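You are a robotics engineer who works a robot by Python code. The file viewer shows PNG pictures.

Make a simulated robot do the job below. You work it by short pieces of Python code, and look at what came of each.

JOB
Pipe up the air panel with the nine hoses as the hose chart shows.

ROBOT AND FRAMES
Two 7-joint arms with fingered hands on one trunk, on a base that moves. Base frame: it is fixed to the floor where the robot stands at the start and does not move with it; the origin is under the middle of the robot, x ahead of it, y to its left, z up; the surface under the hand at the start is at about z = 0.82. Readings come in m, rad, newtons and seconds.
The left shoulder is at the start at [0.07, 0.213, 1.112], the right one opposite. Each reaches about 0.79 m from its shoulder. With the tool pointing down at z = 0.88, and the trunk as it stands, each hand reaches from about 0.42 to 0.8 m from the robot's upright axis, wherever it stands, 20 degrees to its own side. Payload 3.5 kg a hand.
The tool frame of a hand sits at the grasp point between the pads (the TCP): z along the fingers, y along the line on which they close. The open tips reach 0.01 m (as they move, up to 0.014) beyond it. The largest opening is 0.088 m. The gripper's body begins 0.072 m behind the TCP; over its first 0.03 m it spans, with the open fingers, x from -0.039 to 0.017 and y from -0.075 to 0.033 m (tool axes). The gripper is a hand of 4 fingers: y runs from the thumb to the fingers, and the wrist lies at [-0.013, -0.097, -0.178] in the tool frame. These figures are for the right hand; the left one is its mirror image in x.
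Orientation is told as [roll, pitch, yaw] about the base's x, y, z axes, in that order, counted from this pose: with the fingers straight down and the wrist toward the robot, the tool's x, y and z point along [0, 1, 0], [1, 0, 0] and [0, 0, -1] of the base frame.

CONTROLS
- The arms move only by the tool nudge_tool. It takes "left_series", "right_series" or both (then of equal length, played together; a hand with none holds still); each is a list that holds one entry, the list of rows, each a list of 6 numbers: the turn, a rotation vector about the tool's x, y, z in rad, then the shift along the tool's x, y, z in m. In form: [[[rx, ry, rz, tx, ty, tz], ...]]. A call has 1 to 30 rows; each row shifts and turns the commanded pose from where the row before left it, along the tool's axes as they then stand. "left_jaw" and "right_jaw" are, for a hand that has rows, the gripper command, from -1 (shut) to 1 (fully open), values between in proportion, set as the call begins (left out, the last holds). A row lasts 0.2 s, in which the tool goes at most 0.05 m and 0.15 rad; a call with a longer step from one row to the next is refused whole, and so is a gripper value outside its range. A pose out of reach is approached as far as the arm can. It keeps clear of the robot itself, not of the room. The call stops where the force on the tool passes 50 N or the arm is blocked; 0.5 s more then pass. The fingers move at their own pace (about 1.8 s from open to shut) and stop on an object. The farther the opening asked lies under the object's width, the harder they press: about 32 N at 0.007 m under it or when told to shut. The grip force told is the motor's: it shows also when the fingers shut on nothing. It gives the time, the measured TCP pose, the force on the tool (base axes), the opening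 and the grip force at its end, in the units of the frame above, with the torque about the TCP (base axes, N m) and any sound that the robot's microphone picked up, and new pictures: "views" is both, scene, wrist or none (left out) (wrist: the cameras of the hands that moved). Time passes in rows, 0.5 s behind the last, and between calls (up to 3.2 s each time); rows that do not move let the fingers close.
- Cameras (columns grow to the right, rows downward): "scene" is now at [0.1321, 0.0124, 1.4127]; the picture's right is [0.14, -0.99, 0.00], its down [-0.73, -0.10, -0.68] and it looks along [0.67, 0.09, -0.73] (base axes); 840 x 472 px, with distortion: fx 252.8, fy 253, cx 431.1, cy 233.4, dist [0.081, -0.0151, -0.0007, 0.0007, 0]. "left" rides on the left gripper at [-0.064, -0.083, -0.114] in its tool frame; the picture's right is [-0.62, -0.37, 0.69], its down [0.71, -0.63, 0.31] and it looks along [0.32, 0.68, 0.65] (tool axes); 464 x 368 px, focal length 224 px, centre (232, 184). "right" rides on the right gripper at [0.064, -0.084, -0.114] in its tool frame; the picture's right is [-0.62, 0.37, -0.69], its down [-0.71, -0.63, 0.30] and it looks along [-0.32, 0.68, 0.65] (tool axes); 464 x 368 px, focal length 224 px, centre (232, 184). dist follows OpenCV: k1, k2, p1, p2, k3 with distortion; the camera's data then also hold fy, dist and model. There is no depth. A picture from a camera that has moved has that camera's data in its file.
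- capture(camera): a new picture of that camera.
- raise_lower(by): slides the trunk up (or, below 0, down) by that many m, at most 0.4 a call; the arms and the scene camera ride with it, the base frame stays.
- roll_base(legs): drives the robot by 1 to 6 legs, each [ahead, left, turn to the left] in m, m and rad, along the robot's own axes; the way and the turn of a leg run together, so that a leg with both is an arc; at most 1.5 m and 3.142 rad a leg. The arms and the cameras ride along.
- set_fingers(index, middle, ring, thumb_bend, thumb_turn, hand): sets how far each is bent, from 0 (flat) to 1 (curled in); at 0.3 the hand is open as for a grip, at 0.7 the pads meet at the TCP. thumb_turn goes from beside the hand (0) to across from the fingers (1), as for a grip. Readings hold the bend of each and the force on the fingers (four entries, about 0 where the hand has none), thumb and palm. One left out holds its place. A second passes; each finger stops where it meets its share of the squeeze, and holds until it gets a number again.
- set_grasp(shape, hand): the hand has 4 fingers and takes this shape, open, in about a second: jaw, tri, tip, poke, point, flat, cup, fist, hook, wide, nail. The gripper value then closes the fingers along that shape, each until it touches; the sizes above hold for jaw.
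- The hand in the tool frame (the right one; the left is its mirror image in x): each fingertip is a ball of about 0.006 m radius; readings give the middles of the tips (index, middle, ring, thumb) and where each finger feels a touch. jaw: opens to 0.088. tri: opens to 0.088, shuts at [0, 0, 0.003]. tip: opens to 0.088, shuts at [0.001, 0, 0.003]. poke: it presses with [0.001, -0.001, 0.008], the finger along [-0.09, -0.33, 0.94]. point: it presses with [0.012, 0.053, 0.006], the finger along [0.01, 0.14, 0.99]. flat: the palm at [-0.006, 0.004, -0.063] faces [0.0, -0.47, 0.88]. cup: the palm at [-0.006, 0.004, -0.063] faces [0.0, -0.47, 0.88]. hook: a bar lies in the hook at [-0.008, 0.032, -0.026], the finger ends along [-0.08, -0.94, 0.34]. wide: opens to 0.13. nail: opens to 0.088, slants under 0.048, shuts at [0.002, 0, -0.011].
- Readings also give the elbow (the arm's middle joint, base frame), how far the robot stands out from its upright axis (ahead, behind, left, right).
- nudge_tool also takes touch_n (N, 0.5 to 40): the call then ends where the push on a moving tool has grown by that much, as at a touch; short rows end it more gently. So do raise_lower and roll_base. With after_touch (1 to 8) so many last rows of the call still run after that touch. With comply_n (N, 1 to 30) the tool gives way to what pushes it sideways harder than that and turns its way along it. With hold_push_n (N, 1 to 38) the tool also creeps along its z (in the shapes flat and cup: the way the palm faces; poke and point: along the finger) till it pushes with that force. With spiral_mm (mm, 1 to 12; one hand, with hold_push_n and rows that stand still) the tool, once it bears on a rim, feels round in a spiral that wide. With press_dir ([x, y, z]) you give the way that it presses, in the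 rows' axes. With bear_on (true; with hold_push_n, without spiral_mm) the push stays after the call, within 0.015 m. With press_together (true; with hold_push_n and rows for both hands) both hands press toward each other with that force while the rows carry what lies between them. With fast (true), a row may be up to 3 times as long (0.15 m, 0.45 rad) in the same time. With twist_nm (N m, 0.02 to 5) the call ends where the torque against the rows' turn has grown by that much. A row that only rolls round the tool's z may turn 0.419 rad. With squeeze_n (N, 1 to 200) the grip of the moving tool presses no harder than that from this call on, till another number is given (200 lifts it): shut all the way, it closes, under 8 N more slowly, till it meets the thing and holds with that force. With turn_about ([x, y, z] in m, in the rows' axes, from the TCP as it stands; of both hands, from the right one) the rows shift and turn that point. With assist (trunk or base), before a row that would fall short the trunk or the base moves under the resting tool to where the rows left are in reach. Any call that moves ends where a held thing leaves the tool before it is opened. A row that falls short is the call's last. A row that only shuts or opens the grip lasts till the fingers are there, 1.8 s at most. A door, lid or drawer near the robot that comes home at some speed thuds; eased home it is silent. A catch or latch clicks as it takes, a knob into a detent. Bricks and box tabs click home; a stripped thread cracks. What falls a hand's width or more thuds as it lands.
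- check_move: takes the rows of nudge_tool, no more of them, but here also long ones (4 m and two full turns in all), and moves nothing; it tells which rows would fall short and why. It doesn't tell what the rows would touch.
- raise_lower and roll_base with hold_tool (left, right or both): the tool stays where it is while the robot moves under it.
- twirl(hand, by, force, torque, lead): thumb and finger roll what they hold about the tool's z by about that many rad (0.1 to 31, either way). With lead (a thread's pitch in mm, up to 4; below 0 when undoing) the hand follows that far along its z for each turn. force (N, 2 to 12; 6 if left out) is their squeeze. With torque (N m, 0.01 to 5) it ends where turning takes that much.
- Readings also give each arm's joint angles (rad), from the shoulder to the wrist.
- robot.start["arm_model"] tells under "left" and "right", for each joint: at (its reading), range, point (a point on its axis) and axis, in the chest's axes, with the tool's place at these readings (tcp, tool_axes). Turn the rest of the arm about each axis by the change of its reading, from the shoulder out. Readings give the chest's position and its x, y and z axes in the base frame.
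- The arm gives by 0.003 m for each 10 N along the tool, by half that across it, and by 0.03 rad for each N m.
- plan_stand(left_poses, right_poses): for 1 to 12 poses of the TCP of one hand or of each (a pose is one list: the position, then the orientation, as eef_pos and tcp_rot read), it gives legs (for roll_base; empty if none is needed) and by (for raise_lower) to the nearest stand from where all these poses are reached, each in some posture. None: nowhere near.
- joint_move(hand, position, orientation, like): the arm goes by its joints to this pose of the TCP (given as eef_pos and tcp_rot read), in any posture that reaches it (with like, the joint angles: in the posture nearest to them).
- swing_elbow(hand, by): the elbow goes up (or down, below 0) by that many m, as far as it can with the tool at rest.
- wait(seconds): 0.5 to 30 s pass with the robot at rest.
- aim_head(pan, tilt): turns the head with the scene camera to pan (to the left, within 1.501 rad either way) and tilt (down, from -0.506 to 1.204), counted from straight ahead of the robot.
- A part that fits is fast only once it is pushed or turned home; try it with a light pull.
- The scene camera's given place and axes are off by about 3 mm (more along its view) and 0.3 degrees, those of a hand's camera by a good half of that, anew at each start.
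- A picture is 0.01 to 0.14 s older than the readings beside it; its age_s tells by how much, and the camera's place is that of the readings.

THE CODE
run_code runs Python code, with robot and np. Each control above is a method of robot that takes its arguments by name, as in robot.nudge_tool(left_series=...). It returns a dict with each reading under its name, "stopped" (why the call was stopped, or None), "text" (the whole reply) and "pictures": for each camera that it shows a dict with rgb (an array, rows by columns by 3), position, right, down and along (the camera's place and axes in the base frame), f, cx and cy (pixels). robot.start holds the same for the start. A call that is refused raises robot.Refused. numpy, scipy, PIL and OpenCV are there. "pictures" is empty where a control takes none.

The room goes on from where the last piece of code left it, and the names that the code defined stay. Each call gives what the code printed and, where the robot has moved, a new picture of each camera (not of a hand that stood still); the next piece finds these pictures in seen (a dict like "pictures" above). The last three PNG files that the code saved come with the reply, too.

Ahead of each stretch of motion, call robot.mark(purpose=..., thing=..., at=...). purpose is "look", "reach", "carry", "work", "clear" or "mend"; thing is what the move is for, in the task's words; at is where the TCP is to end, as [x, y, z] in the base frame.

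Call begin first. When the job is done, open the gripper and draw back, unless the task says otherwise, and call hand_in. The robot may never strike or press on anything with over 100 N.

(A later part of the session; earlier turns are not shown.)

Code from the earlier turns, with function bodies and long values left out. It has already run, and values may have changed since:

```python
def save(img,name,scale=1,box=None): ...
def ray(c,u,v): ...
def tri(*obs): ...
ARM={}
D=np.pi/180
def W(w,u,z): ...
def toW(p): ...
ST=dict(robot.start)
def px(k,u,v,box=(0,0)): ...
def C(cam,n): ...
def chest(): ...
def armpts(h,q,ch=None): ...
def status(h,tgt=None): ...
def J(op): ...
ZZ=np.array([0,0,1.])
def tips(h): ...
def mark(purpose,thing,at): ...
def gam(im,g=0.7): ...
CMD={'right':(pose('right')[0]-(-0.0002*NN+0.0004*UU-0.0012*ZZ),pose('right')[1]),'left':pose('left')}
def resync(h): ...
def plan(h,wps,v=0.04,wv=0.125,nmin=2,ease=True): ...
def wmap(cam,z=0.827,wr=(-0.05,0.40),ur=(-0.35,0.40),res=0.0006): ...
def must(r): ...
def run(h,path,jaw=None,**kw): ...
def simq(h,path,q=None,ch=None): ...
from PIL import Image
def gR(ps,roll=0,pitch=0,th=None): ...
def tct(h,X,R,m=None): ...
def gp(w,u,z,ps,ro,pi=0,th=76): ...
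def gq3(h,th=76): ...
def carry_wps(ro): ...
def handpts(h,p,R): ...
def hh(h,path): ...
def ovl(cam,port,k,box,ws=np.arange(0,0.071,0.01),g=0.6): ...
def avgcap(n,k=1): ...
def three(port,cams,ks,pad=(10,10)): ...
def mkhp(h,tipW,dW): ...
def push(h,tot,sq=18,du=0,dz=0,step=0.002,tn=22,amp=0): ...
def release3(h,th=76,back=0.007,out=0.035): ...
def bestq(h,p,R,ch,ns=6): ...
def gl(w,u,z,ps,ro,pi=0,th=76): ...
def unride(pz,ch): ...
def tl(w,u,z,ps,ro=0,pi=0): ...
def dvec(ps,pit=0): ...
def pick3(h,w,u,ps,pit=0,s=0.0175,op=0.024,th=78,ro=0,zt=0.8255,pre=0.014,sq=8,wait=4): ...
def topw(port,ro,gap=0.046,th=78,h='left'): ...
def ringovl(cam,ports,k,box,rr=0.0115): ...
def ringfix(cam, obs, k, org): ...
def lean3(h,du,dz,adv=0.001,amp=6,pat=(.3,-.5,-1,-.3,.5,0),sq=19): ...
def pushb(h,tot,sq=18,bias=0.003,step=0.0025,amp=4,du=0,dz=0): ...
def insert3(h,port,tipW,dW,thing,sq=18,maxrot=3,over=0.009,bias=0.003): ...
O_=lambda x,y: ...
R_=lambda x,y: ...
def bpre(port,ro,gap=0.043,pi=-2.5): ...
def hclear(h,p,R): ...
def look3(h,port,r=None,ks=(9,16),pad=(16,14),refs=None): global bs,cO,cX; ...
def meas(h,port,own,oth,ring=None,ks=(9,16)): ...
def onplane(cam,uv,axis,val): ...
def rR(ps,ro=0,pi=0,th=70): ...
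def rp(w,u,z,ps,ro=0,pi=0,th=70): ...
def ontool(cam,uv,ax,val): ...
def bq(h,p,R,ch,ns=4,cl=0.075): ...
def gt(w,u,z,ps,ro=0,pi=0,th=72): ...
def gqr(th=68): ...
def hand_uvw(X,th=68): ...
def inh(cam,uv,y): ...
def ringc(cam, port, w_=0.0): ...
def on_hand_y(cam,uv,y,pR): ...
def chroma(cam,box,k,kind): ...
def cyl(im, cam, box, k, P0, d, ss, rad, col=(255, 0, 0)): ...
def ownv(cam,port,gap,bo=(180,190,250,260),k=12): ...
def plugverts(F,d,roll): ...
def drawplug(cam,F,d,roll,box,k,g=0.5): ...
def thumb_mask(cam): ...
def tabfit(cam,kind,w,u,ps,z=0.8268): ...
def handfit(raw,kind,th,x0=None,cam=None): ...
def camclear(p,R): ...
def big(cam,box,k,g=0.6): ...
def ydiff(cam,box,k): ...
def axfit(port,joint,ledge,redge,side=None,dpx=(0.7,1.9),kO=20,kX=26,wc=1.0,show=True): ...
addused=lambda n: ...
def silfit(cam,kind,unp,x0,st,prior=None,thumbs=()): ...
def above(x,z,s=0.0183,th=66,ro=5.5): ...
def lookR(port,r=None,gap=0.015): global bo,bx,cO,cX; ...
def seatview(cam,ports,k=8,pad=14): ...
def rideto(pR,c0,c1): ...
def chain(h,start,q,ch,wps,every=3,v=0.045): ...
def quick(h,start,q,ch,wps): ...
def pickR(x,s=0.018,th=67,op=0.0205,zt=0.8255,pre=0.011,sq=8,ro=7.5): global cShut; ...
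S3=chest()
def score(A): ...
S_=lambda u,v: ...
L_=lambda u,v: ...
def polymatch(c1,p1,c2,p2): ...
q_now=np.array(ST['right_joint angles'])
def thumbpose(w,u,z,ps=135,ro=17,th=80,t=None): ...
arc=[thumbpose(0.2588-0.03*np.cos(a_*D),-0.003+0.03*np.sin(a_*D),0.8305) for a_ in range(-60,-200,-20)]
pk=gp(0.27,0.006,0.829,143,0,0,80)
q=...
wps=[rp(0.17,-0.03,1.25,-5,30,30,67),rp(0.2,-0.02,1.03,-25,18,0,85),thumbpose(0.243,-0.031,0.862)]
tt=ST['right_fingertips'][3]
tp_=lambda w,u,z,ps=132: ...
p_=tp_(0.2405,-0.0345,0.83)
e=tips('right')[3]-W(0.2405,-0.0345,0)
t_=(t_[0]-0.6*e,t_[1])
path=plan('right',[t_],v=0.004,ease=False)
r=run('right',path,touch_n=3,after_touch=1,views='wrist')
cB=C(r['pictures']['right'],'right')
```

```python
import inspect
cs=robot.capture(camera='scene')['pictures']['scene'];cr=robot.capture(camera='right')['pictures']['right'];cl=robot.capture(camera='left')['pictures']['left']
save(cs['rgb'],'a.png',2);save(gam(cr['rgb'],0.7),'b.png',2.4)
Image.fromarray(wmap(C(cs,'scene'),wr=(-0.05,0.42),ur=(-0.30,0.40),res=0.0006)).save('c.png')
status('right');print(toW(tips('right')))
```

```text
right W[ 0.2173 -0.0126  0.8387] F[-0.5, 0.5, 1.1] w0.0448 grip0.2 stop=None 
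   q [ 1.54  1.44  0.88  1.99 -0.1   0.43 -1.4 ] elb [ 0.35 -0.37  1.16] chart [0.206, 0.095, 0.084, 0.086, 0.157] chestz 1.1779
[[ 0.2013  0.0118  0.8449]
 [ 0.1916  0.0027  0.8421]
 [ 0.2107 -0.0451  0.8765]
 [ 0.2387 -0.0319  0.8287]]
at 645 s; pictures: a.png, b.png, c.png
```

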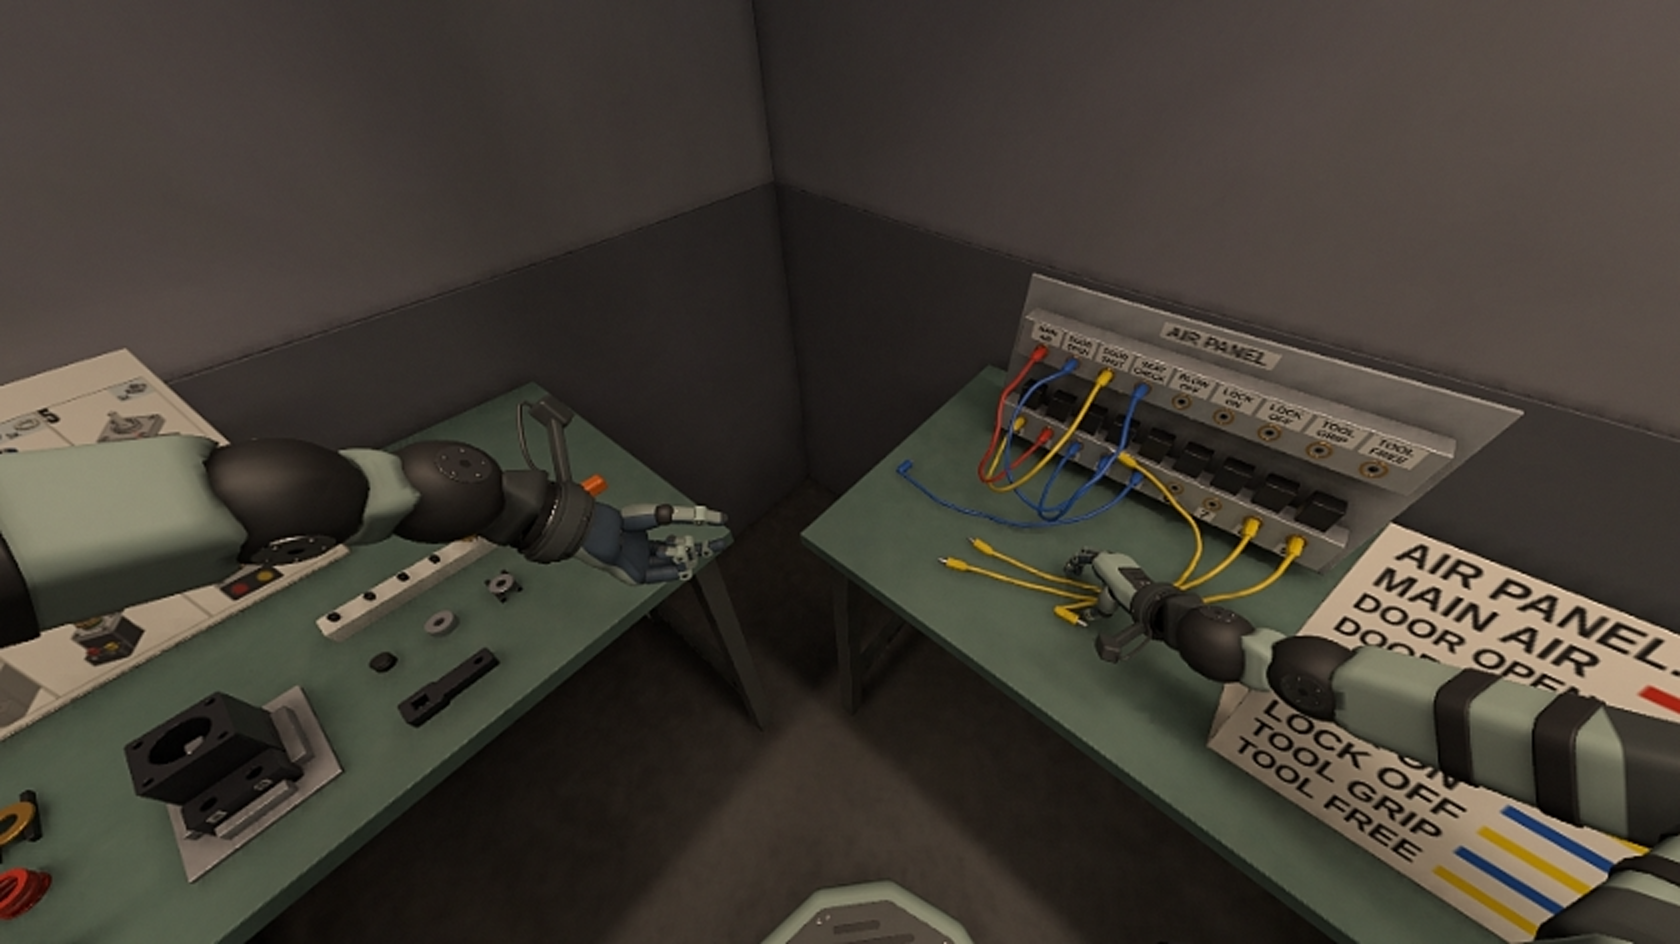

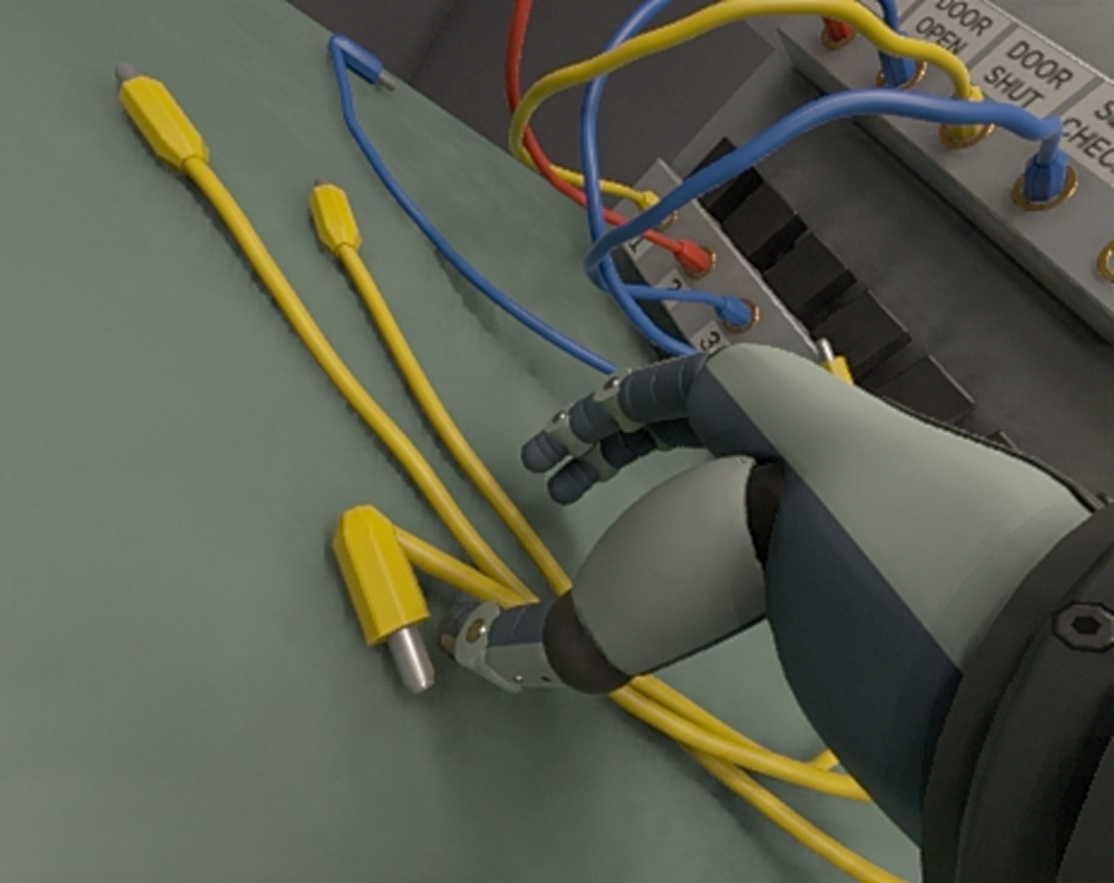

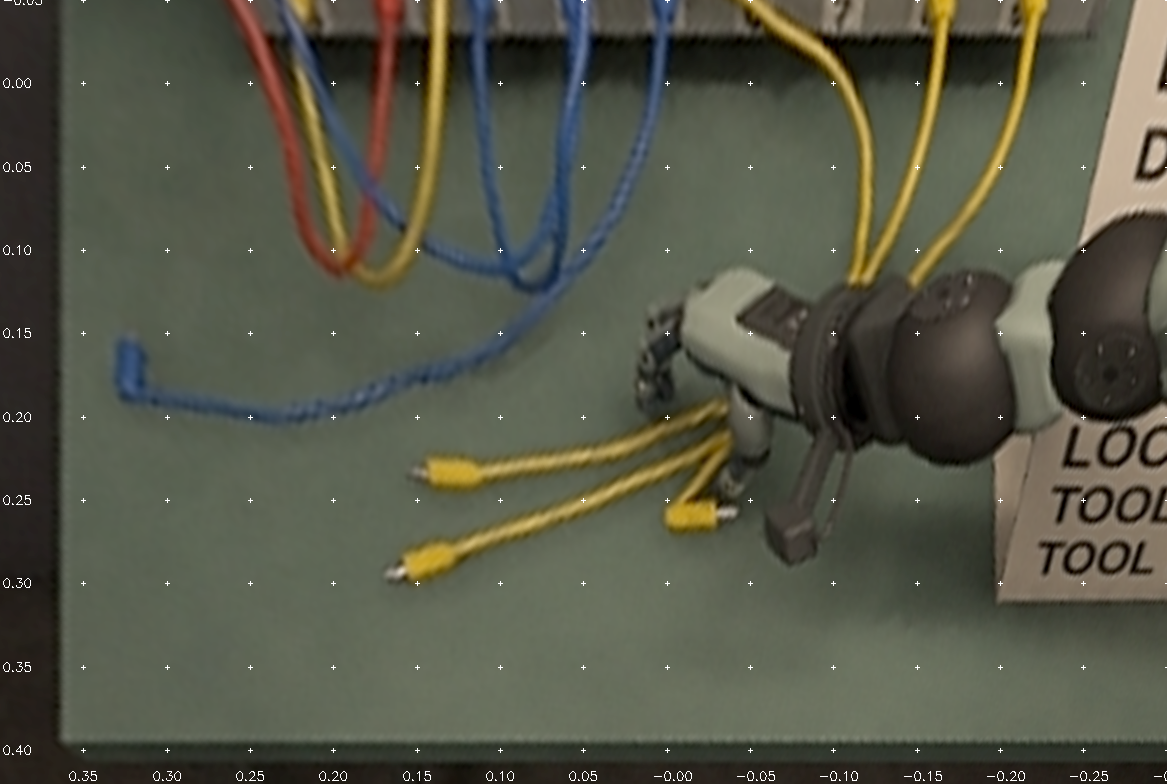

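```python
wps=[]
for a_,r_ in [(-62,0.035),(-72,0.030),(-90,0.029),(-110,0.029),(-130,0.029),(-150,0.029),(-170,0.029),(-186,0.029)]:
    wps.append(tp_(0.26-r_*np.cos(a_*D),0.001+r_*np.sin(a_*D),0.8298))
resync('right')
path=plan('right',wps,v=0.006);print(len(path),simq('right',path))
mark('mend','yellow hose plug: swing it round to grip it',path[-1][0])
r=run('right',path,touch_n=5,views='wrist');print(toW(tips('right')))
Image.fromarray(wmap(C(r['pictures']['right'],'right'),wr=(0.18,0.36),ur=(-0.09,0.09),res=0.0002)).save('c.png')
```

```text
14 (array([ 1.5035,  1.3192,  0.8729,  2.1123, -0.1616,  0.6533, -1.3827]), 0.39, 0.087, 0.0)
right W[0.2687 0.0215 0.8404] F[-1.0, 0.1, -0.4] w0.0448 grip0.1 stop=None err [ 1.3 -1.8  0.5] 0.006 
   q [ 1.42  1.34  0.95  2.12 -0.19  0.65 -1.43] elb [ 0.34 -0.35  1.15] chart [0.19, 0.127, 0.127, 0.143, 0.212] chestz 1.1813
[[ 0.2528  0.0459  0.8468]
 [ 0.243   0.0368  0.844 ]
 [ 0.2624 -0.0112  0.8781]
 [ 0.2901  0.0022  0.8302]]
at 648 s; pictures: scene, right, c.png
```

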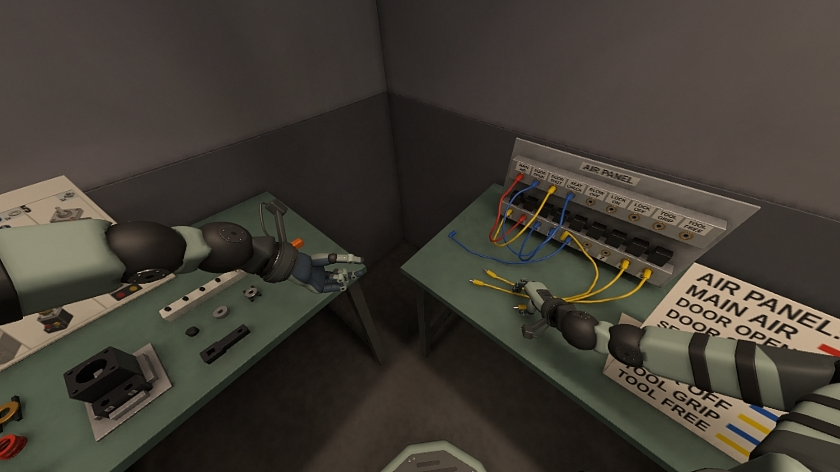

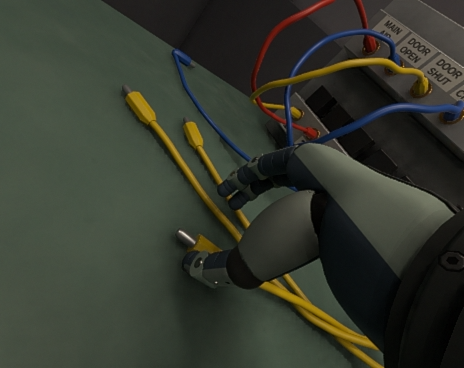

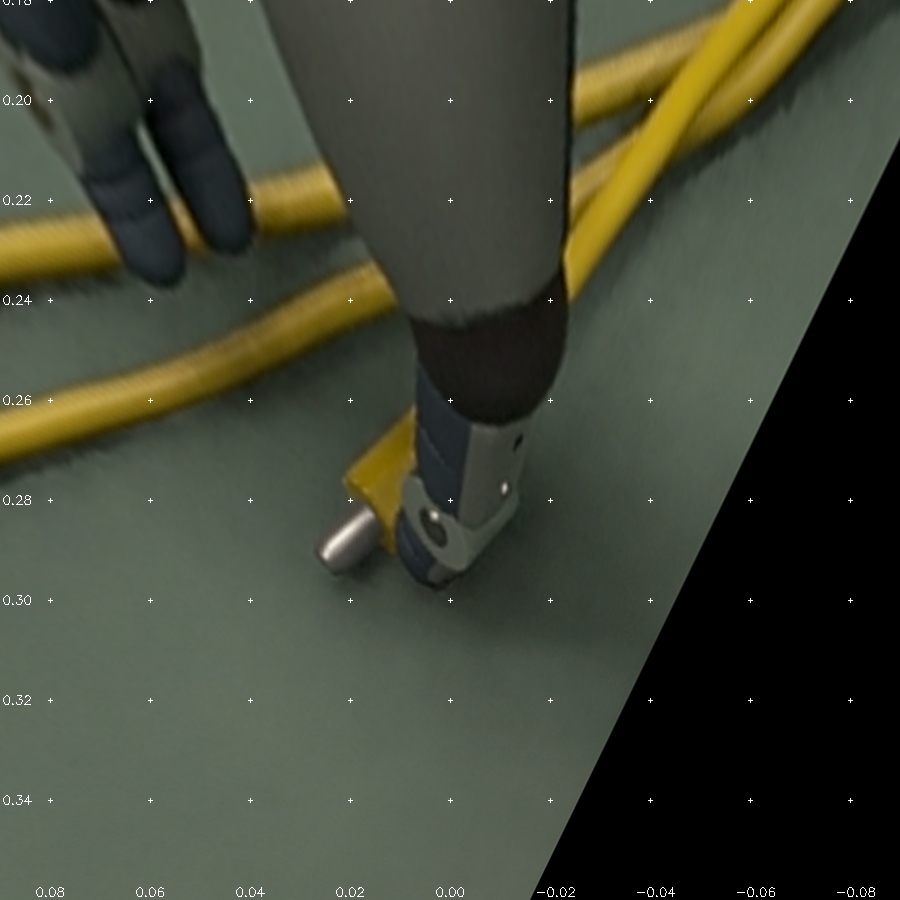

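```python
ps=138;R=gR(ps,0,0,80);X=W(0.2732,0.0081,0)-(0.0165-0.012)*dvec(ps);X[2]=0.8255;pg=tct('right',X,R)
path=plan('right',[(pg+0.008*ZZ,R)],v=0.006,wv=0.07,nmin=5);print(len(path),simq('right',path))
mark('mend','yellow hose: grip the near plug',pg)
must(run('right',path,jaw=J(0.024),touch_n=5))
r=pick3('right',0.2732,0.0081,ps,0,s=0.0165,op=0.024,th=80,sq=9)
Image.fromarray(wmap(C(r['pictures']['right'],'right'),wr=(0.18,0.36),ur=(-0.09,0.09),res=0.0002)).save('c.png')
```

```text
6 (array([ 1.6048,  1.3141,  1.0243,  2.0173,  0.4259,  0.3923, -1.118 ]), 0.41, 0.125, 0.0)
right W[0.2704 0.0039 0.8354] F[-0.5, -1.4, 0.7] w0.0240 grip0.0 stop=None err [ 1.5 -1.1 -0.5] 0.005 
   q [ 1.62  1.34  1.01  2.03  0.42  0.4  -1.13] elb [ 0.33 -0.34  1.17] chart [0.196, 0.124, 0.124, 0.132, 0.2] chestz 1.1813
   above [[0.2636, 0.0221, 0.8336], [0.253, 0.0131, 0.8308], [0.2832, -0.0098, 0.8333]] 0.024
right W[0.2675 0.0034 0.832 ] F[0.5, -0.5, 1.5] w0.0244 grip0.1 stop=stopped in row 3 (right hand): the force on the tool changed by as much as was asked; the commanded pose now lies on the row's line, as far along as the tool got err [-0.7 -2.1  3.6] 0.008 
   q [ 1.61  1.32  1.    2.02  0.39  0.39 -1.14] elb [ 0.33 -0.34  1.17] chart [0.195, 0.121, 0.121, 0.13, 0.198] chestz 1.1813
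   down [[0.2606, 0.0217, 0.8302], [0.2506, 0.0131, 0.8281], [0.2802, -0.0102, 0.8299]]
right W[0.268  0.0041 0.8316] F[0.2, 0.9, -0.1] w0.0077 grip8.7 stop=None 
   q [ 1.61  1.32  1.    2.02  0.4   0.4  -1.13] elb [ 0.33 -0.34  1.17] chart [0.195, 0.122, 0.122, 0.131, 0.199] chestz 1.1813
   tips [0.0079, 0.0077, 0.0037] [-0.0004, -0.0125, 0.0012] ff [5.1, 4.2, 0.0, 0.0, 9.0, 0.1] touch [[0.0082, 0.0051, 0.0038], [-0.0076, 0.0037, 0.0024], None, [-0.0018, -0.0087, 0.0026]] t 652.7
   gq3 (out,fwd) [(0.0, 0.3), (-0.9, -1.2), (1.6, -1.1)] ff [5.1, 4.2, 0.0, 0.0, 9.0, 0.1] tips [[7.9, 7.7, 3.7], [-6.6, 6.9, 3.5], [-0.4, -12.5, 1.2]] w 0.0077 grip 8.7
at 653 s; pictures: scene, right, a.png, c.png
```

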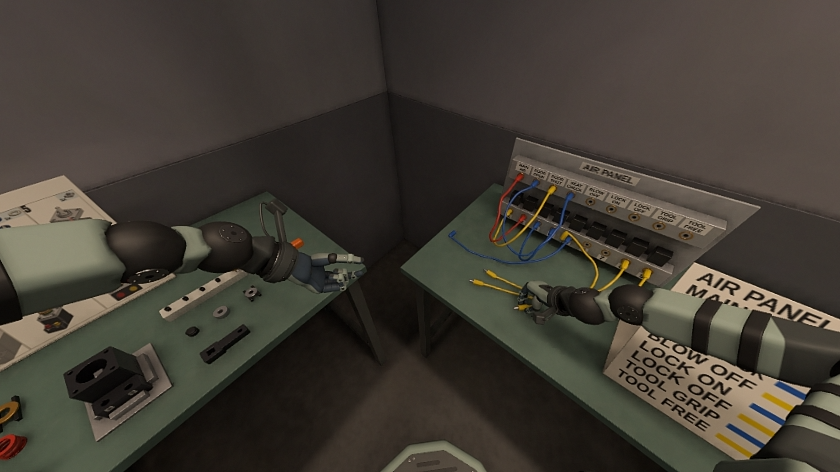

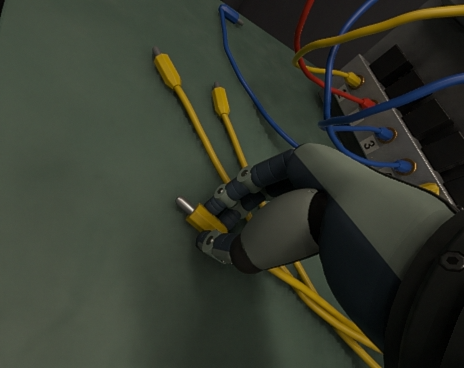

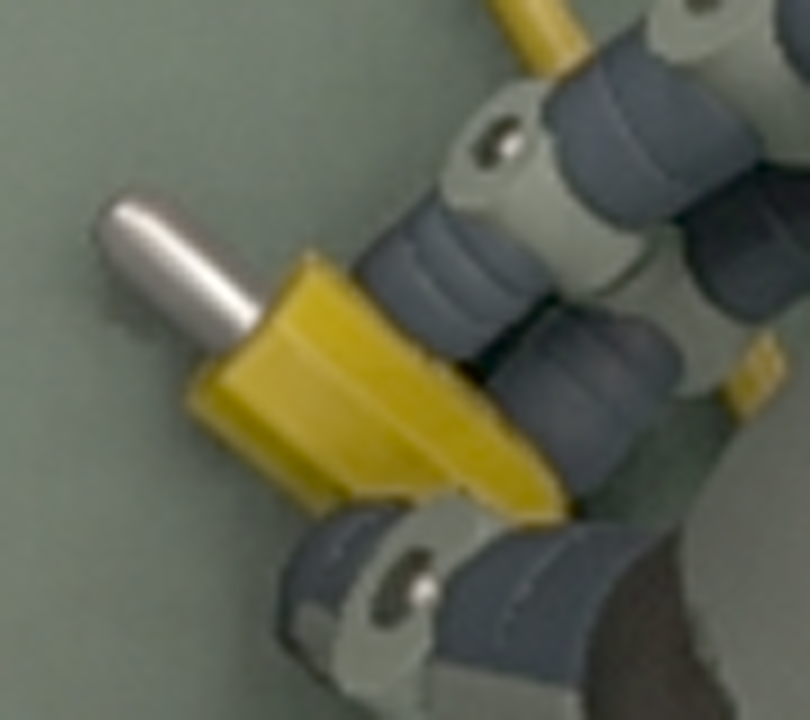

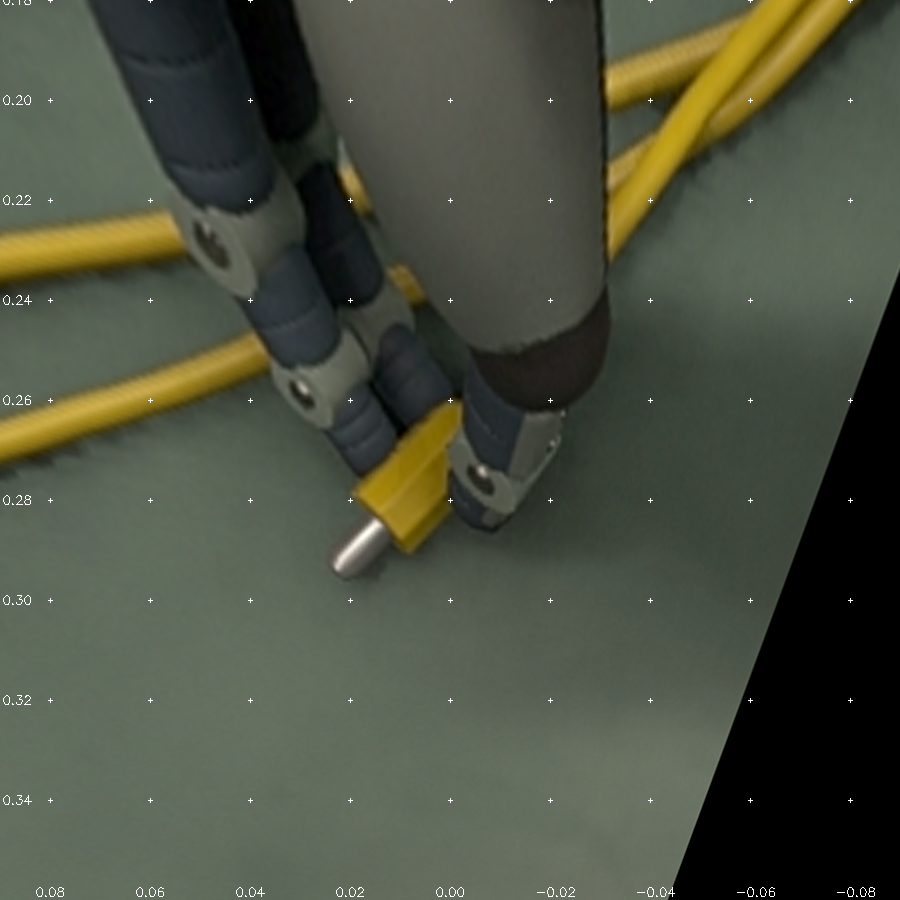

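```python
o,Rc=chest();print('chest',toW(o));q0=np.array(ST['right_joint angles']);print('shoulder',toW(armpts('right',q0)[2][1]));print(ARM['right']['lim'])
for tgt in [(0.33,-0.15,1.10,150,0,15),(0.38,-0.15,1.06,150,0,15),(0.42,-0.14,1.0,150,0,10),(0.45,-0.10,0.98,150,0,10),(0.42,-0.14,1.0,135,0,10),(0.38,-0.17,1.04,135,0,15),(0.40,-0.17,1.0,120,0,0)]:
    wps=[gp(0.275,0.0,0.86,138,0,0,80),gp(*tgt,80)]
    path=plan('right',wps,v=0.035);print(tgt,len(path),simq('right',path),'cam',camclear('right',*path[-1]) if 0 else '')
```

```text
chest [ 0.7965 -0.1066  1.1813]
shoulder [ 0.5975 -0.2099  1.1812]
[[-1.1519  2.9671]
 [-0.4014  2.5656]
 [-2.5656  2.5656]
 [ 0.0349  2.5133]
 [-1.4661  1.4661]
 [-2.0071  2.0071]
 [-3.002   3.002 ]]
(0.33, -0.15, 1.1, 150, 0, 15) 11 (array([ 1.8776,  1.878 ,  1.9664,  2.1591,  1.4461, -0.6127, -1.1661]), 0.02, 0.132, 0.002) cam 
(0.38, -0.15, 1.06, 150, 0, 15) 11 (array([ 2.1474,  2.0384,  1.7365,  2.4207,  1.4461, -0.5762, -1.0736]), 0.02, 0.131, 0.0) cam 
(0.42, -0.14, 1.0, 150, 0, 10) 10 (array([ 2.0875,  2.2134,  1.6089,  2.4933,  1.3145, -0.3827, -1.0817]), 0.02, 0.132, 0.06) cam 
(0.45, -0.1, 0.98, 150, 0, 10) 10 (array([ 2.0548,  2.1799,  1.4642,  2.4933,  1.1943, -0.1868, -0.9602]), 0.02, 0.131, 0.116) cam 
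(0.42, -0.14, 1.0, 135, 0, 10) 10 (array([ 2.1383,  2.3236,  1.6792,  2.4933,  1.3771, -0.2941, -0.8445]), 0.02, 0.132, 0.103) cam 
(0.38, -0.17, 1.04, 135, 0, 15) 11 (array([ 2.1249,  2.2218,  1.7886,  2.4933,  1.4392, -0.458 , -0.9311]), 0.02, 0.131, 0.016) cam 
(0.4, -0.17, 1.0, 120, 0, 0) 10 (array([ 1.9929,  2.3487,  1.9022,  2.4933,  1.4461, -0.1677, -0.6355]), 0.02, 0.132, 0.141) cam 
at 653 s; pictures: none, as the robot has not moved
```

```python
ch=chest();st=CMD['right']
for P_ in [(0.30,-0.15,1.15),(0.28,-0.14,1.19),(0.33,-0.12,1.13),(0.33,-0.16,1.12),(0.36,-0.10,1.10),(0.30,-0.10,1.18)]:
    out=[]
    for ps in (120,138,155,170):
        for ro in (-40,-20,0):
            for pi in (0,20,35):
                e_,q_,m_,rot=quick('right',st,q0,ch,[gp(*P_,ps,ro,pi,80)])
                out.append((round(m_,2),ps,ro,pi,np.round(q_,2).tolist()))
    out.sort(key=lambda x:-x[0]-0.004*x[3]);print(P_);[print('   ',x) for x in out[:4]]
```

```text
(0.3, -0.15, 1.15)
    (np.float64(0.37), 170, -40, 35, [2.01, 2.14, 1.53, 1.97, 0.7, -0.97, -1.13])
    (np.float64(0.32), 155, -20, 35, [2.05, 2.01, 1.73, 1.96, 1.15, -0.83, -1.11])
    (np.float64(0.32), 170, -40, 20, [1.99, 2.14, 1.62, 2.01, 0.77, -0.92, -1.35])
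    (np.float64(0.25), 155, -40, 35, [1.99, 2.32, 1.58, 2.17, 0.6, -0.71, -0.98])
(0.28, -0.14, 1.19)
    (np.float64(0.38), 170, -40, 35, [2.1, 2.02, 1.59, 1.88, 0.81, -0.95, -1.08])
    (np.float64(0.29), 155, -40, 35, [2.09, 2.18, 1.65, 2.1, 0.71, -0.68, -0.91])
    (np.float64(0.27), 138, -20, 35, [2.14, 2.01, 1.85, 2.08, 1.17, -0.56, -0.79])
    (np.float64(0.33), 170, -40, 20, [2.08, 2.01, 1.69, 1.91, 0.89, -0.9, -1.31])
(0.33, -0.12, 1.13)
    (np.float64(0.36), 170, -20, 35, [2.06, 1.91, 1.58, 1.96, 1.1, -0.94, -1.22])
    (np.float64(0.31), 170, -40, 35, [2.0, 2.2, 1.44, 2.14, 0.57, -0.85, -1.08])
    (np.float64(0.29), 155, -20, 35, [2.07, 2.08, 1.63, 2.16, 0.99, -0.73, -0.98])
    (np.float64(0.27), 170, -20, 20, [2.1, 1.91, 1.67, 2.05, 1.2, -0.81, -1.35])
(0.33, -0.16, 1.12)
    (np.float64(0.3), 155, -20, 35, [1.98, 2.16, 1.7, 2.1, 1.05, -0.84, -1.11])
    (np.float64(0.3), 170, -40, 35, [1.93, 2.27, 1.49, 2.07, 0.63, -0.98, -1.17])
    (np.float64(0.24), 170, -20, 35, [1.95, 1.97, 1.67, 1.9, 1.23, -1.03, -1.4])
    (np.float64(0.27), 170, -40, 20, [1.91, 2.28, 1.58, 2.12, 0.68, -0.93, -1.39])
(0.36, -0.1, 1.1)
    (np.float64(0.33), 170, -20, 35, [2.03, 1.99, 1.48, 2.14, 0.93, -0.85, -1.14])
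    (np.float64(0.23), 170, -40, 35, [1.92, 2.25, 1.34, 2.28, 0.44, -0.76, -1.11])
    (np.float64(0.22), 155, 0, 35, [2.13, 1.84, 1.54, 2.12, 1.24, -0.76, -0.99])
    (np.float64(0.19), 138, 0, 35, [2.13, 2.0, 1.64, 2.32, 1.18, -0.57, -0.69])
(0.3, -0.1, 1.18)
    (np.float64(0.35), 170, -40, 35, [2.12, 2.03, 1.5, 2.03, 0.65, -0.82, -0.97])
    (np.float64(0.34), 155, -20, 35, [2.17, 1.88, 1.67, 2.0, 1.09, -0.72, -0.92])
    (np.float64(0.31), 170, -40, 20, [2.11, 2.02, 1.59, 2.07, 0.74, -0.77, -1.19])
    (np.float64(0.25), 170, -20, 35, [2.16, 1.72, 1.61, 1.78, 1.22, -0.95, -1.21])
at 653 s; pictures: none, as the robot has not moved
```

```python
wps=[gp(0.274,0.0,0.855,138,0,0,80),gp(0.30,-0.10,0.97,148,-12,18,80),gp(0.315,-0.155,1.125,158,-25,35,80)]
path=plan('right',wps,v=0.028,wv=0.1);print(len(path),simq('right',path),min(hclear('right',*x)[0] for x in path),min(camclear(*x) for x in path))
mark('mend','yellow hose: draw its far plug off the panel',path[-1][0])
r=run('right',path,touch_n=None if 1 else 0,views='both') if 0 else run('right',path,views='both');gq3('right',80)
save(gam(r['pictures']['scene']['rgb'],0.8),'a.png',4,(430,130,760,360));save(gam(r['pictures']['right']['rgb'],0.7),'b.png',2.4)
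```

```text
14 (array([ 1.9279,  2.1531,  1.6643,  2.0541,  0.9037, -0.8609, -1.1197]), 0.31, 0.122, 0.0) 0.063 0.176
right W[ 0.3145 -0.1543  1.1267] F[1.0, 0.2, -0.4] w0.0072 grip9.0 stop=None err [1.1 1.9 0.1] 0.008 
   q [ 1.94  2.15  1.67  2.05  0.93 -0.86 -1.12] elb [ 0.51 -0.48  1.14] chart [0.327, 0.229, 0.17, 0.162, 0.239] chestz 1.1813
   gq3 (out,fwd) [(0.3, 0.1), (-0.0, 0.6), (-0.2, -0.1)] ff [5.6, 3.0, 0.0, 0.0, 8.9, 0.1] tips [[7.4, 8.5, 4.3], [-7.6, 7.9, 2.9], [-0.3, -13.1, 3.0]] w 0.0072 grip 9.0
at 657 s; pictures: scene, right, a.png, b.png
```

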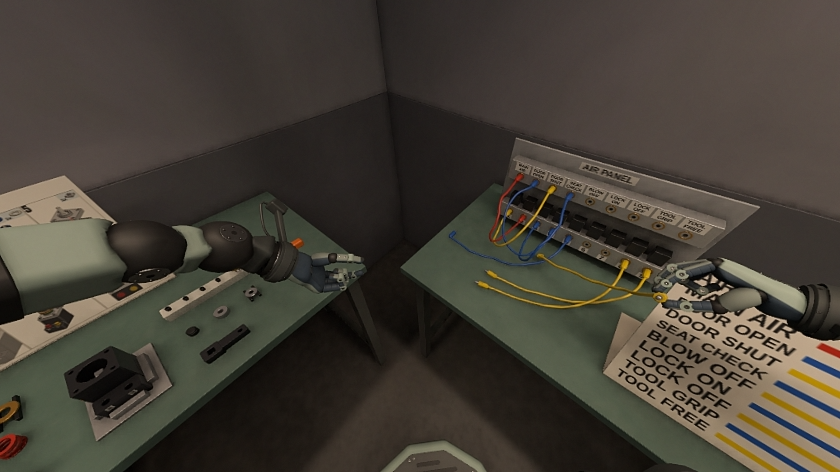

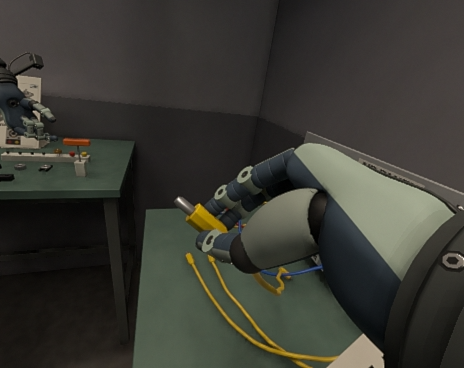

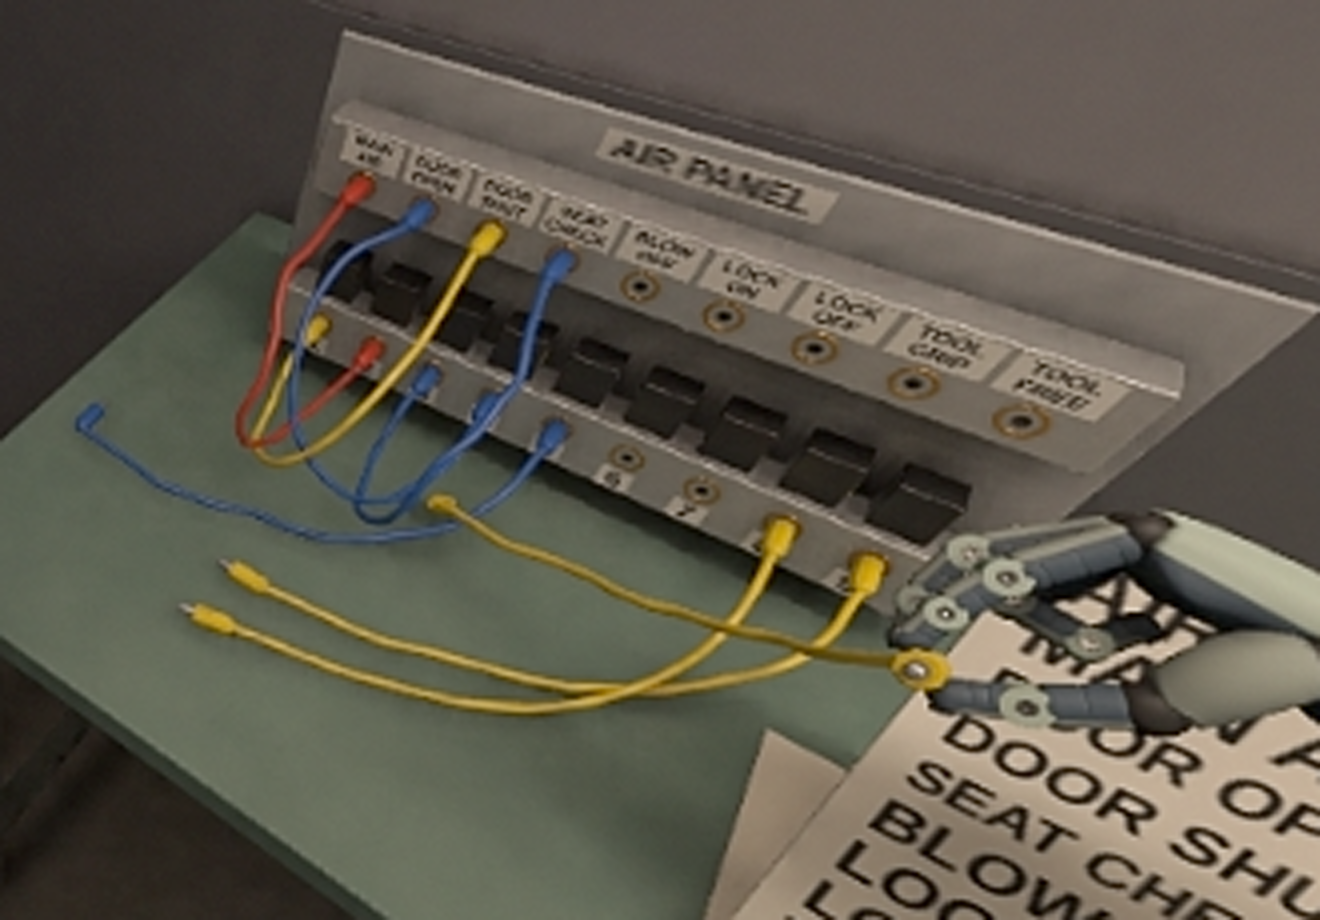

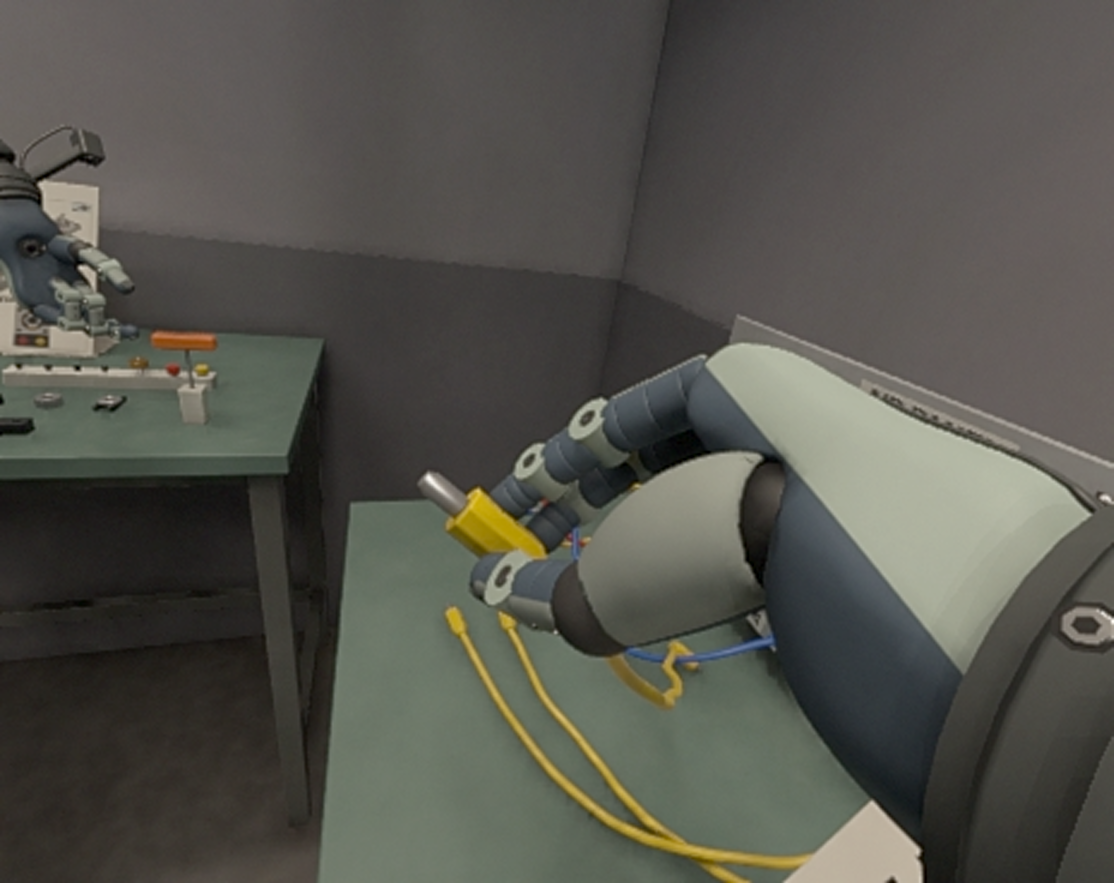

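```python
cs=C(r['pictures']['scene'],'scene');cr=C(r['pictures']['right'],'right')
save(np.hstack([big(cs,(525,240,565,275),18,0.8),big(cr,(262,255,302,290),18,0.8)]),'a.png')
X=tri([(cs,px(4,445,502,(430,130))),(cr,px(2.4,677,648))]) if 0 else None
def tri2(c1,uv1,c2,uv2):
    A_=np.zeros((3,3));b_=np.zeros(3);L_=[]
    for c_,uv in ((c1,uv1),(c2,uv2)):
        d=ray(c_,*uv);d=d[1] if isinstance(d,tuple) else d;d=d/np.linalg.norm(d);M=np.eye(3)-np.outer(d,d);A_+=M;b_+=M@c_['position'];L_.append((M,c_['position']))
    X=np.linalg.solve(A_,b_);return np.round(toW(X),4),round(float(sum(np.linalg.norm(M@(X-o)) for M,o in L_)),4)
print(tri2(cs,px(4,445,502,(430,130)),cr,px(2.4,677,648)))
st=CMD['right'];q0=np.array(ST['right_joint angles'])
for P_ in [(0.30,-0.19,1.20),(0.27,-0.20,1.22),(0.33,-0.17,1.20),(0.28,-0.22,1.20),(0.25,-0.20,1.25)]:
    out=[]
    for ps in (145,158,170):
        for ro in (-40,-25):
            for pi in (35,50):
                e_,q_,m_,rot=quick('right',st,q0,ch,[gp(*P_,ps,ro,pi,80)])
                out.append((round(m_,2),ps,ro,pi,np.round(q_,2).tolist(),hclear('right',*e_)[0]))
    out.sort(key=lambda x:-x[0]);print(P_);[print('   ',x) for x in out[:3]]
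```

```text
(array([0.0925, 0.0382, 0.8534]), 0.001)
(0.3, -0.19, 1.2)
    (np.float64(0.43), 170, -40, 35, [1.99, 2.11, 1.77, 1.85, 0.92, -1.09, -1.14], 0.147)
    (np.float64(0.42), 170, -40, 50, [2.08, 2.13, 1.66, 1.84, 0.89, -1.11, -0.91], 0.135)
    (np.float64(0.4), 158, -25, 50, [1.91, 2.05, 1.85, 1.81, 1.07, -1.08, -0.94], 0.135)
(0.27, -0.2, 1.22)
    (np.float64(0.48), 170, -40, 50, [1.98, 2.01, 1.75, 1.65, 0.96, -1.17, -0.98], 0.135)
    (np.float64(0.46), 170, -40, 35, [1.87, 2.0, 1.88, 1.66, 1.0, -1.15, -1.23], 0.141)
    (np.float64(0.41), 145, -25, 50, [1.95, 2.09, 1.92, 1.82, 1.05, -0.9, -0.81], 0.139)
(0.33, -0.17, 1.2)
    (np.float64(0.43), 158, -25, 50, [2.03, 2.12, 1.8, 1.99, 1.0, -1.01, -0.79], 0.153)
    (np.float64(0.39), 158, -25, 35, [1.93, 2.09, 1.97, 2.02, 1.07, -0.95, -0.98], 0.168)
    (np.float64(0.39), 170, -40, 35, [2.08, 2.18, 1.74, 2.02, 0.87, -1.01, -1.01], 0.169)
(0.28, -0.22, 1.2)
    (np.float64(0.44), 170, -40, 35, [1.84, 2.07, 1.85, 1.68, 1.01, -1.2, -1.3], 0.133)
    (np.float64(0.44), 170, -40, 50, [1.94, 2.07, 1.74, 1.66, 0.98, -1.22, -1.07], 0.124)
    (np.float64(0.39), 145, -25, 50, [1.93, 2.17, 1.89, 1.83, 1.05, -0.95, -0.88], 0.125)
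(0.25, -0.2, 1.25)
    (np.float64(0.46), 158, -40, 35, [1.94, 2.02, 1.96, 1.72, 0.98, -0.93, -1.06], 0.163)
    (np.float64(0.45), 158, -40, 50, [2.05, 2.04, 1.83, 1.72, 0.93, -0.95, -0.81], 0.156)
    (np.float64(0.42), 170, -40, 50, [1.87, 1.9, 1.91, 1.51, 1.04, -1.19, -1.02], 0.15)
at 657 s; pictures: a.png
```

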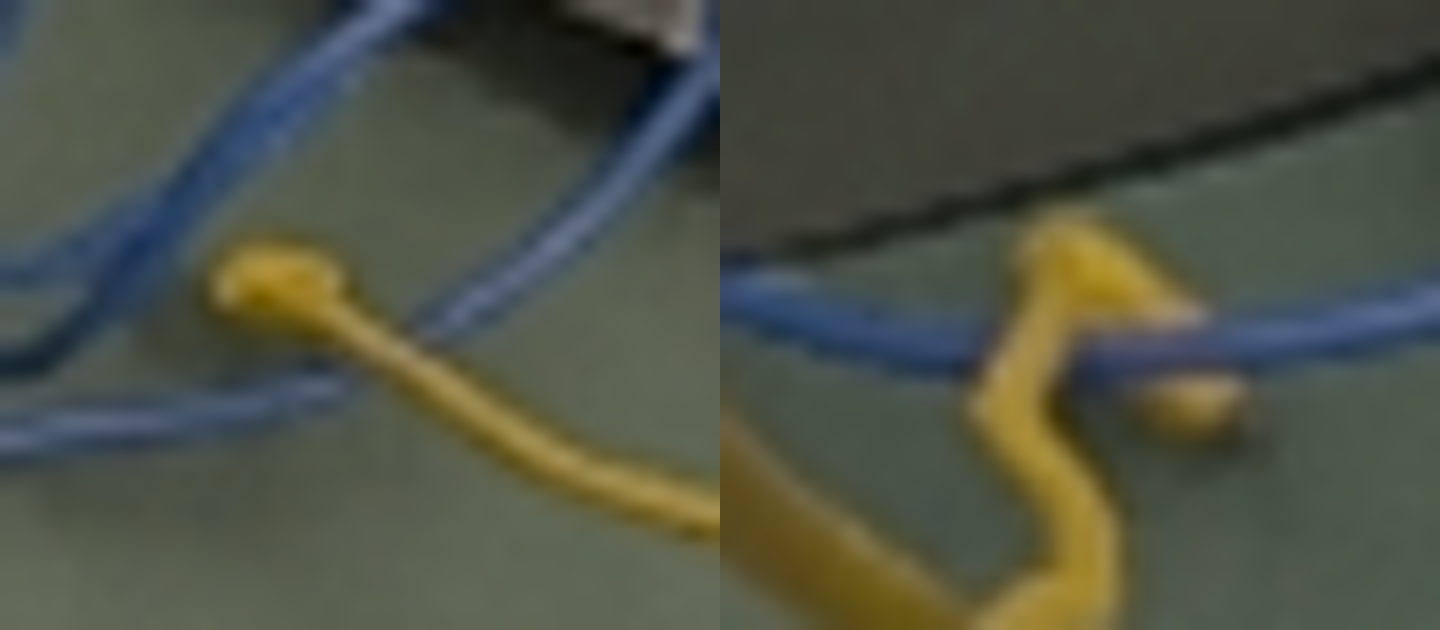

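```python
wps=[gp(0.25,-0.175,1.20,158,-32,42,80),gp(0.19,-0.185,1.238,156,-38,45,80)]
path=plan('right',wps,v=0.022,wv=0.1);res=simq('right',path);print(len(path),res,min(hclear('right',*x)[0] for x in path),min(camclear(*x) for x in path))
assert res[1]>0.2 and res[3]<0.003
mark('mend','yellow hose: bring its far plug over the blue hose',path[-1][0])
r=run('right',path,views='both');gq3('right',80)
save(gam(r['pictures']['scene']['rgb'],0.8),'a.png',4,(430,130,760,360));save(gam(r['pictures']['right']['rgb'],0.7),'b.png',2.4)
```

```text
10 (array([ 1.9059,  1.855 ,  1.8506,  1.47  ,  0.9515, -0.9545, -1.0314]), 0.43, 0.169, 0.0) 0.109 0.235
right W[ 0.1879 -0.1844  1.2379] F[0.2, 0.3, 0.2] w0.0078 grip9.0 stop=None err [-0.5  2.4 -1.2] 0.008 
   q [ 1.9   1.85  1.86  1.47  0.96 -0.96 -1.03] elb [ 0.43 -0.45  1.17] chart [0.282, 0.22, 0.181, 0.158, 0.235] chestz 1.1798
   gq3 (out,fwd) [(-1.0, -0.1), (-0.5, 1.5), (0.3, -1.5)] ff [6.3, 2.6, 0.0, 0.0, 9.1, 0.0] tips [[7.0, 7.9, 3.5], [-7.6, 7.9, 2.9], [0.5, -14.5, 3.0]] w 0.0078 grip 9.0
at 659 s; pictures: scene, right, a.png, b.png
```

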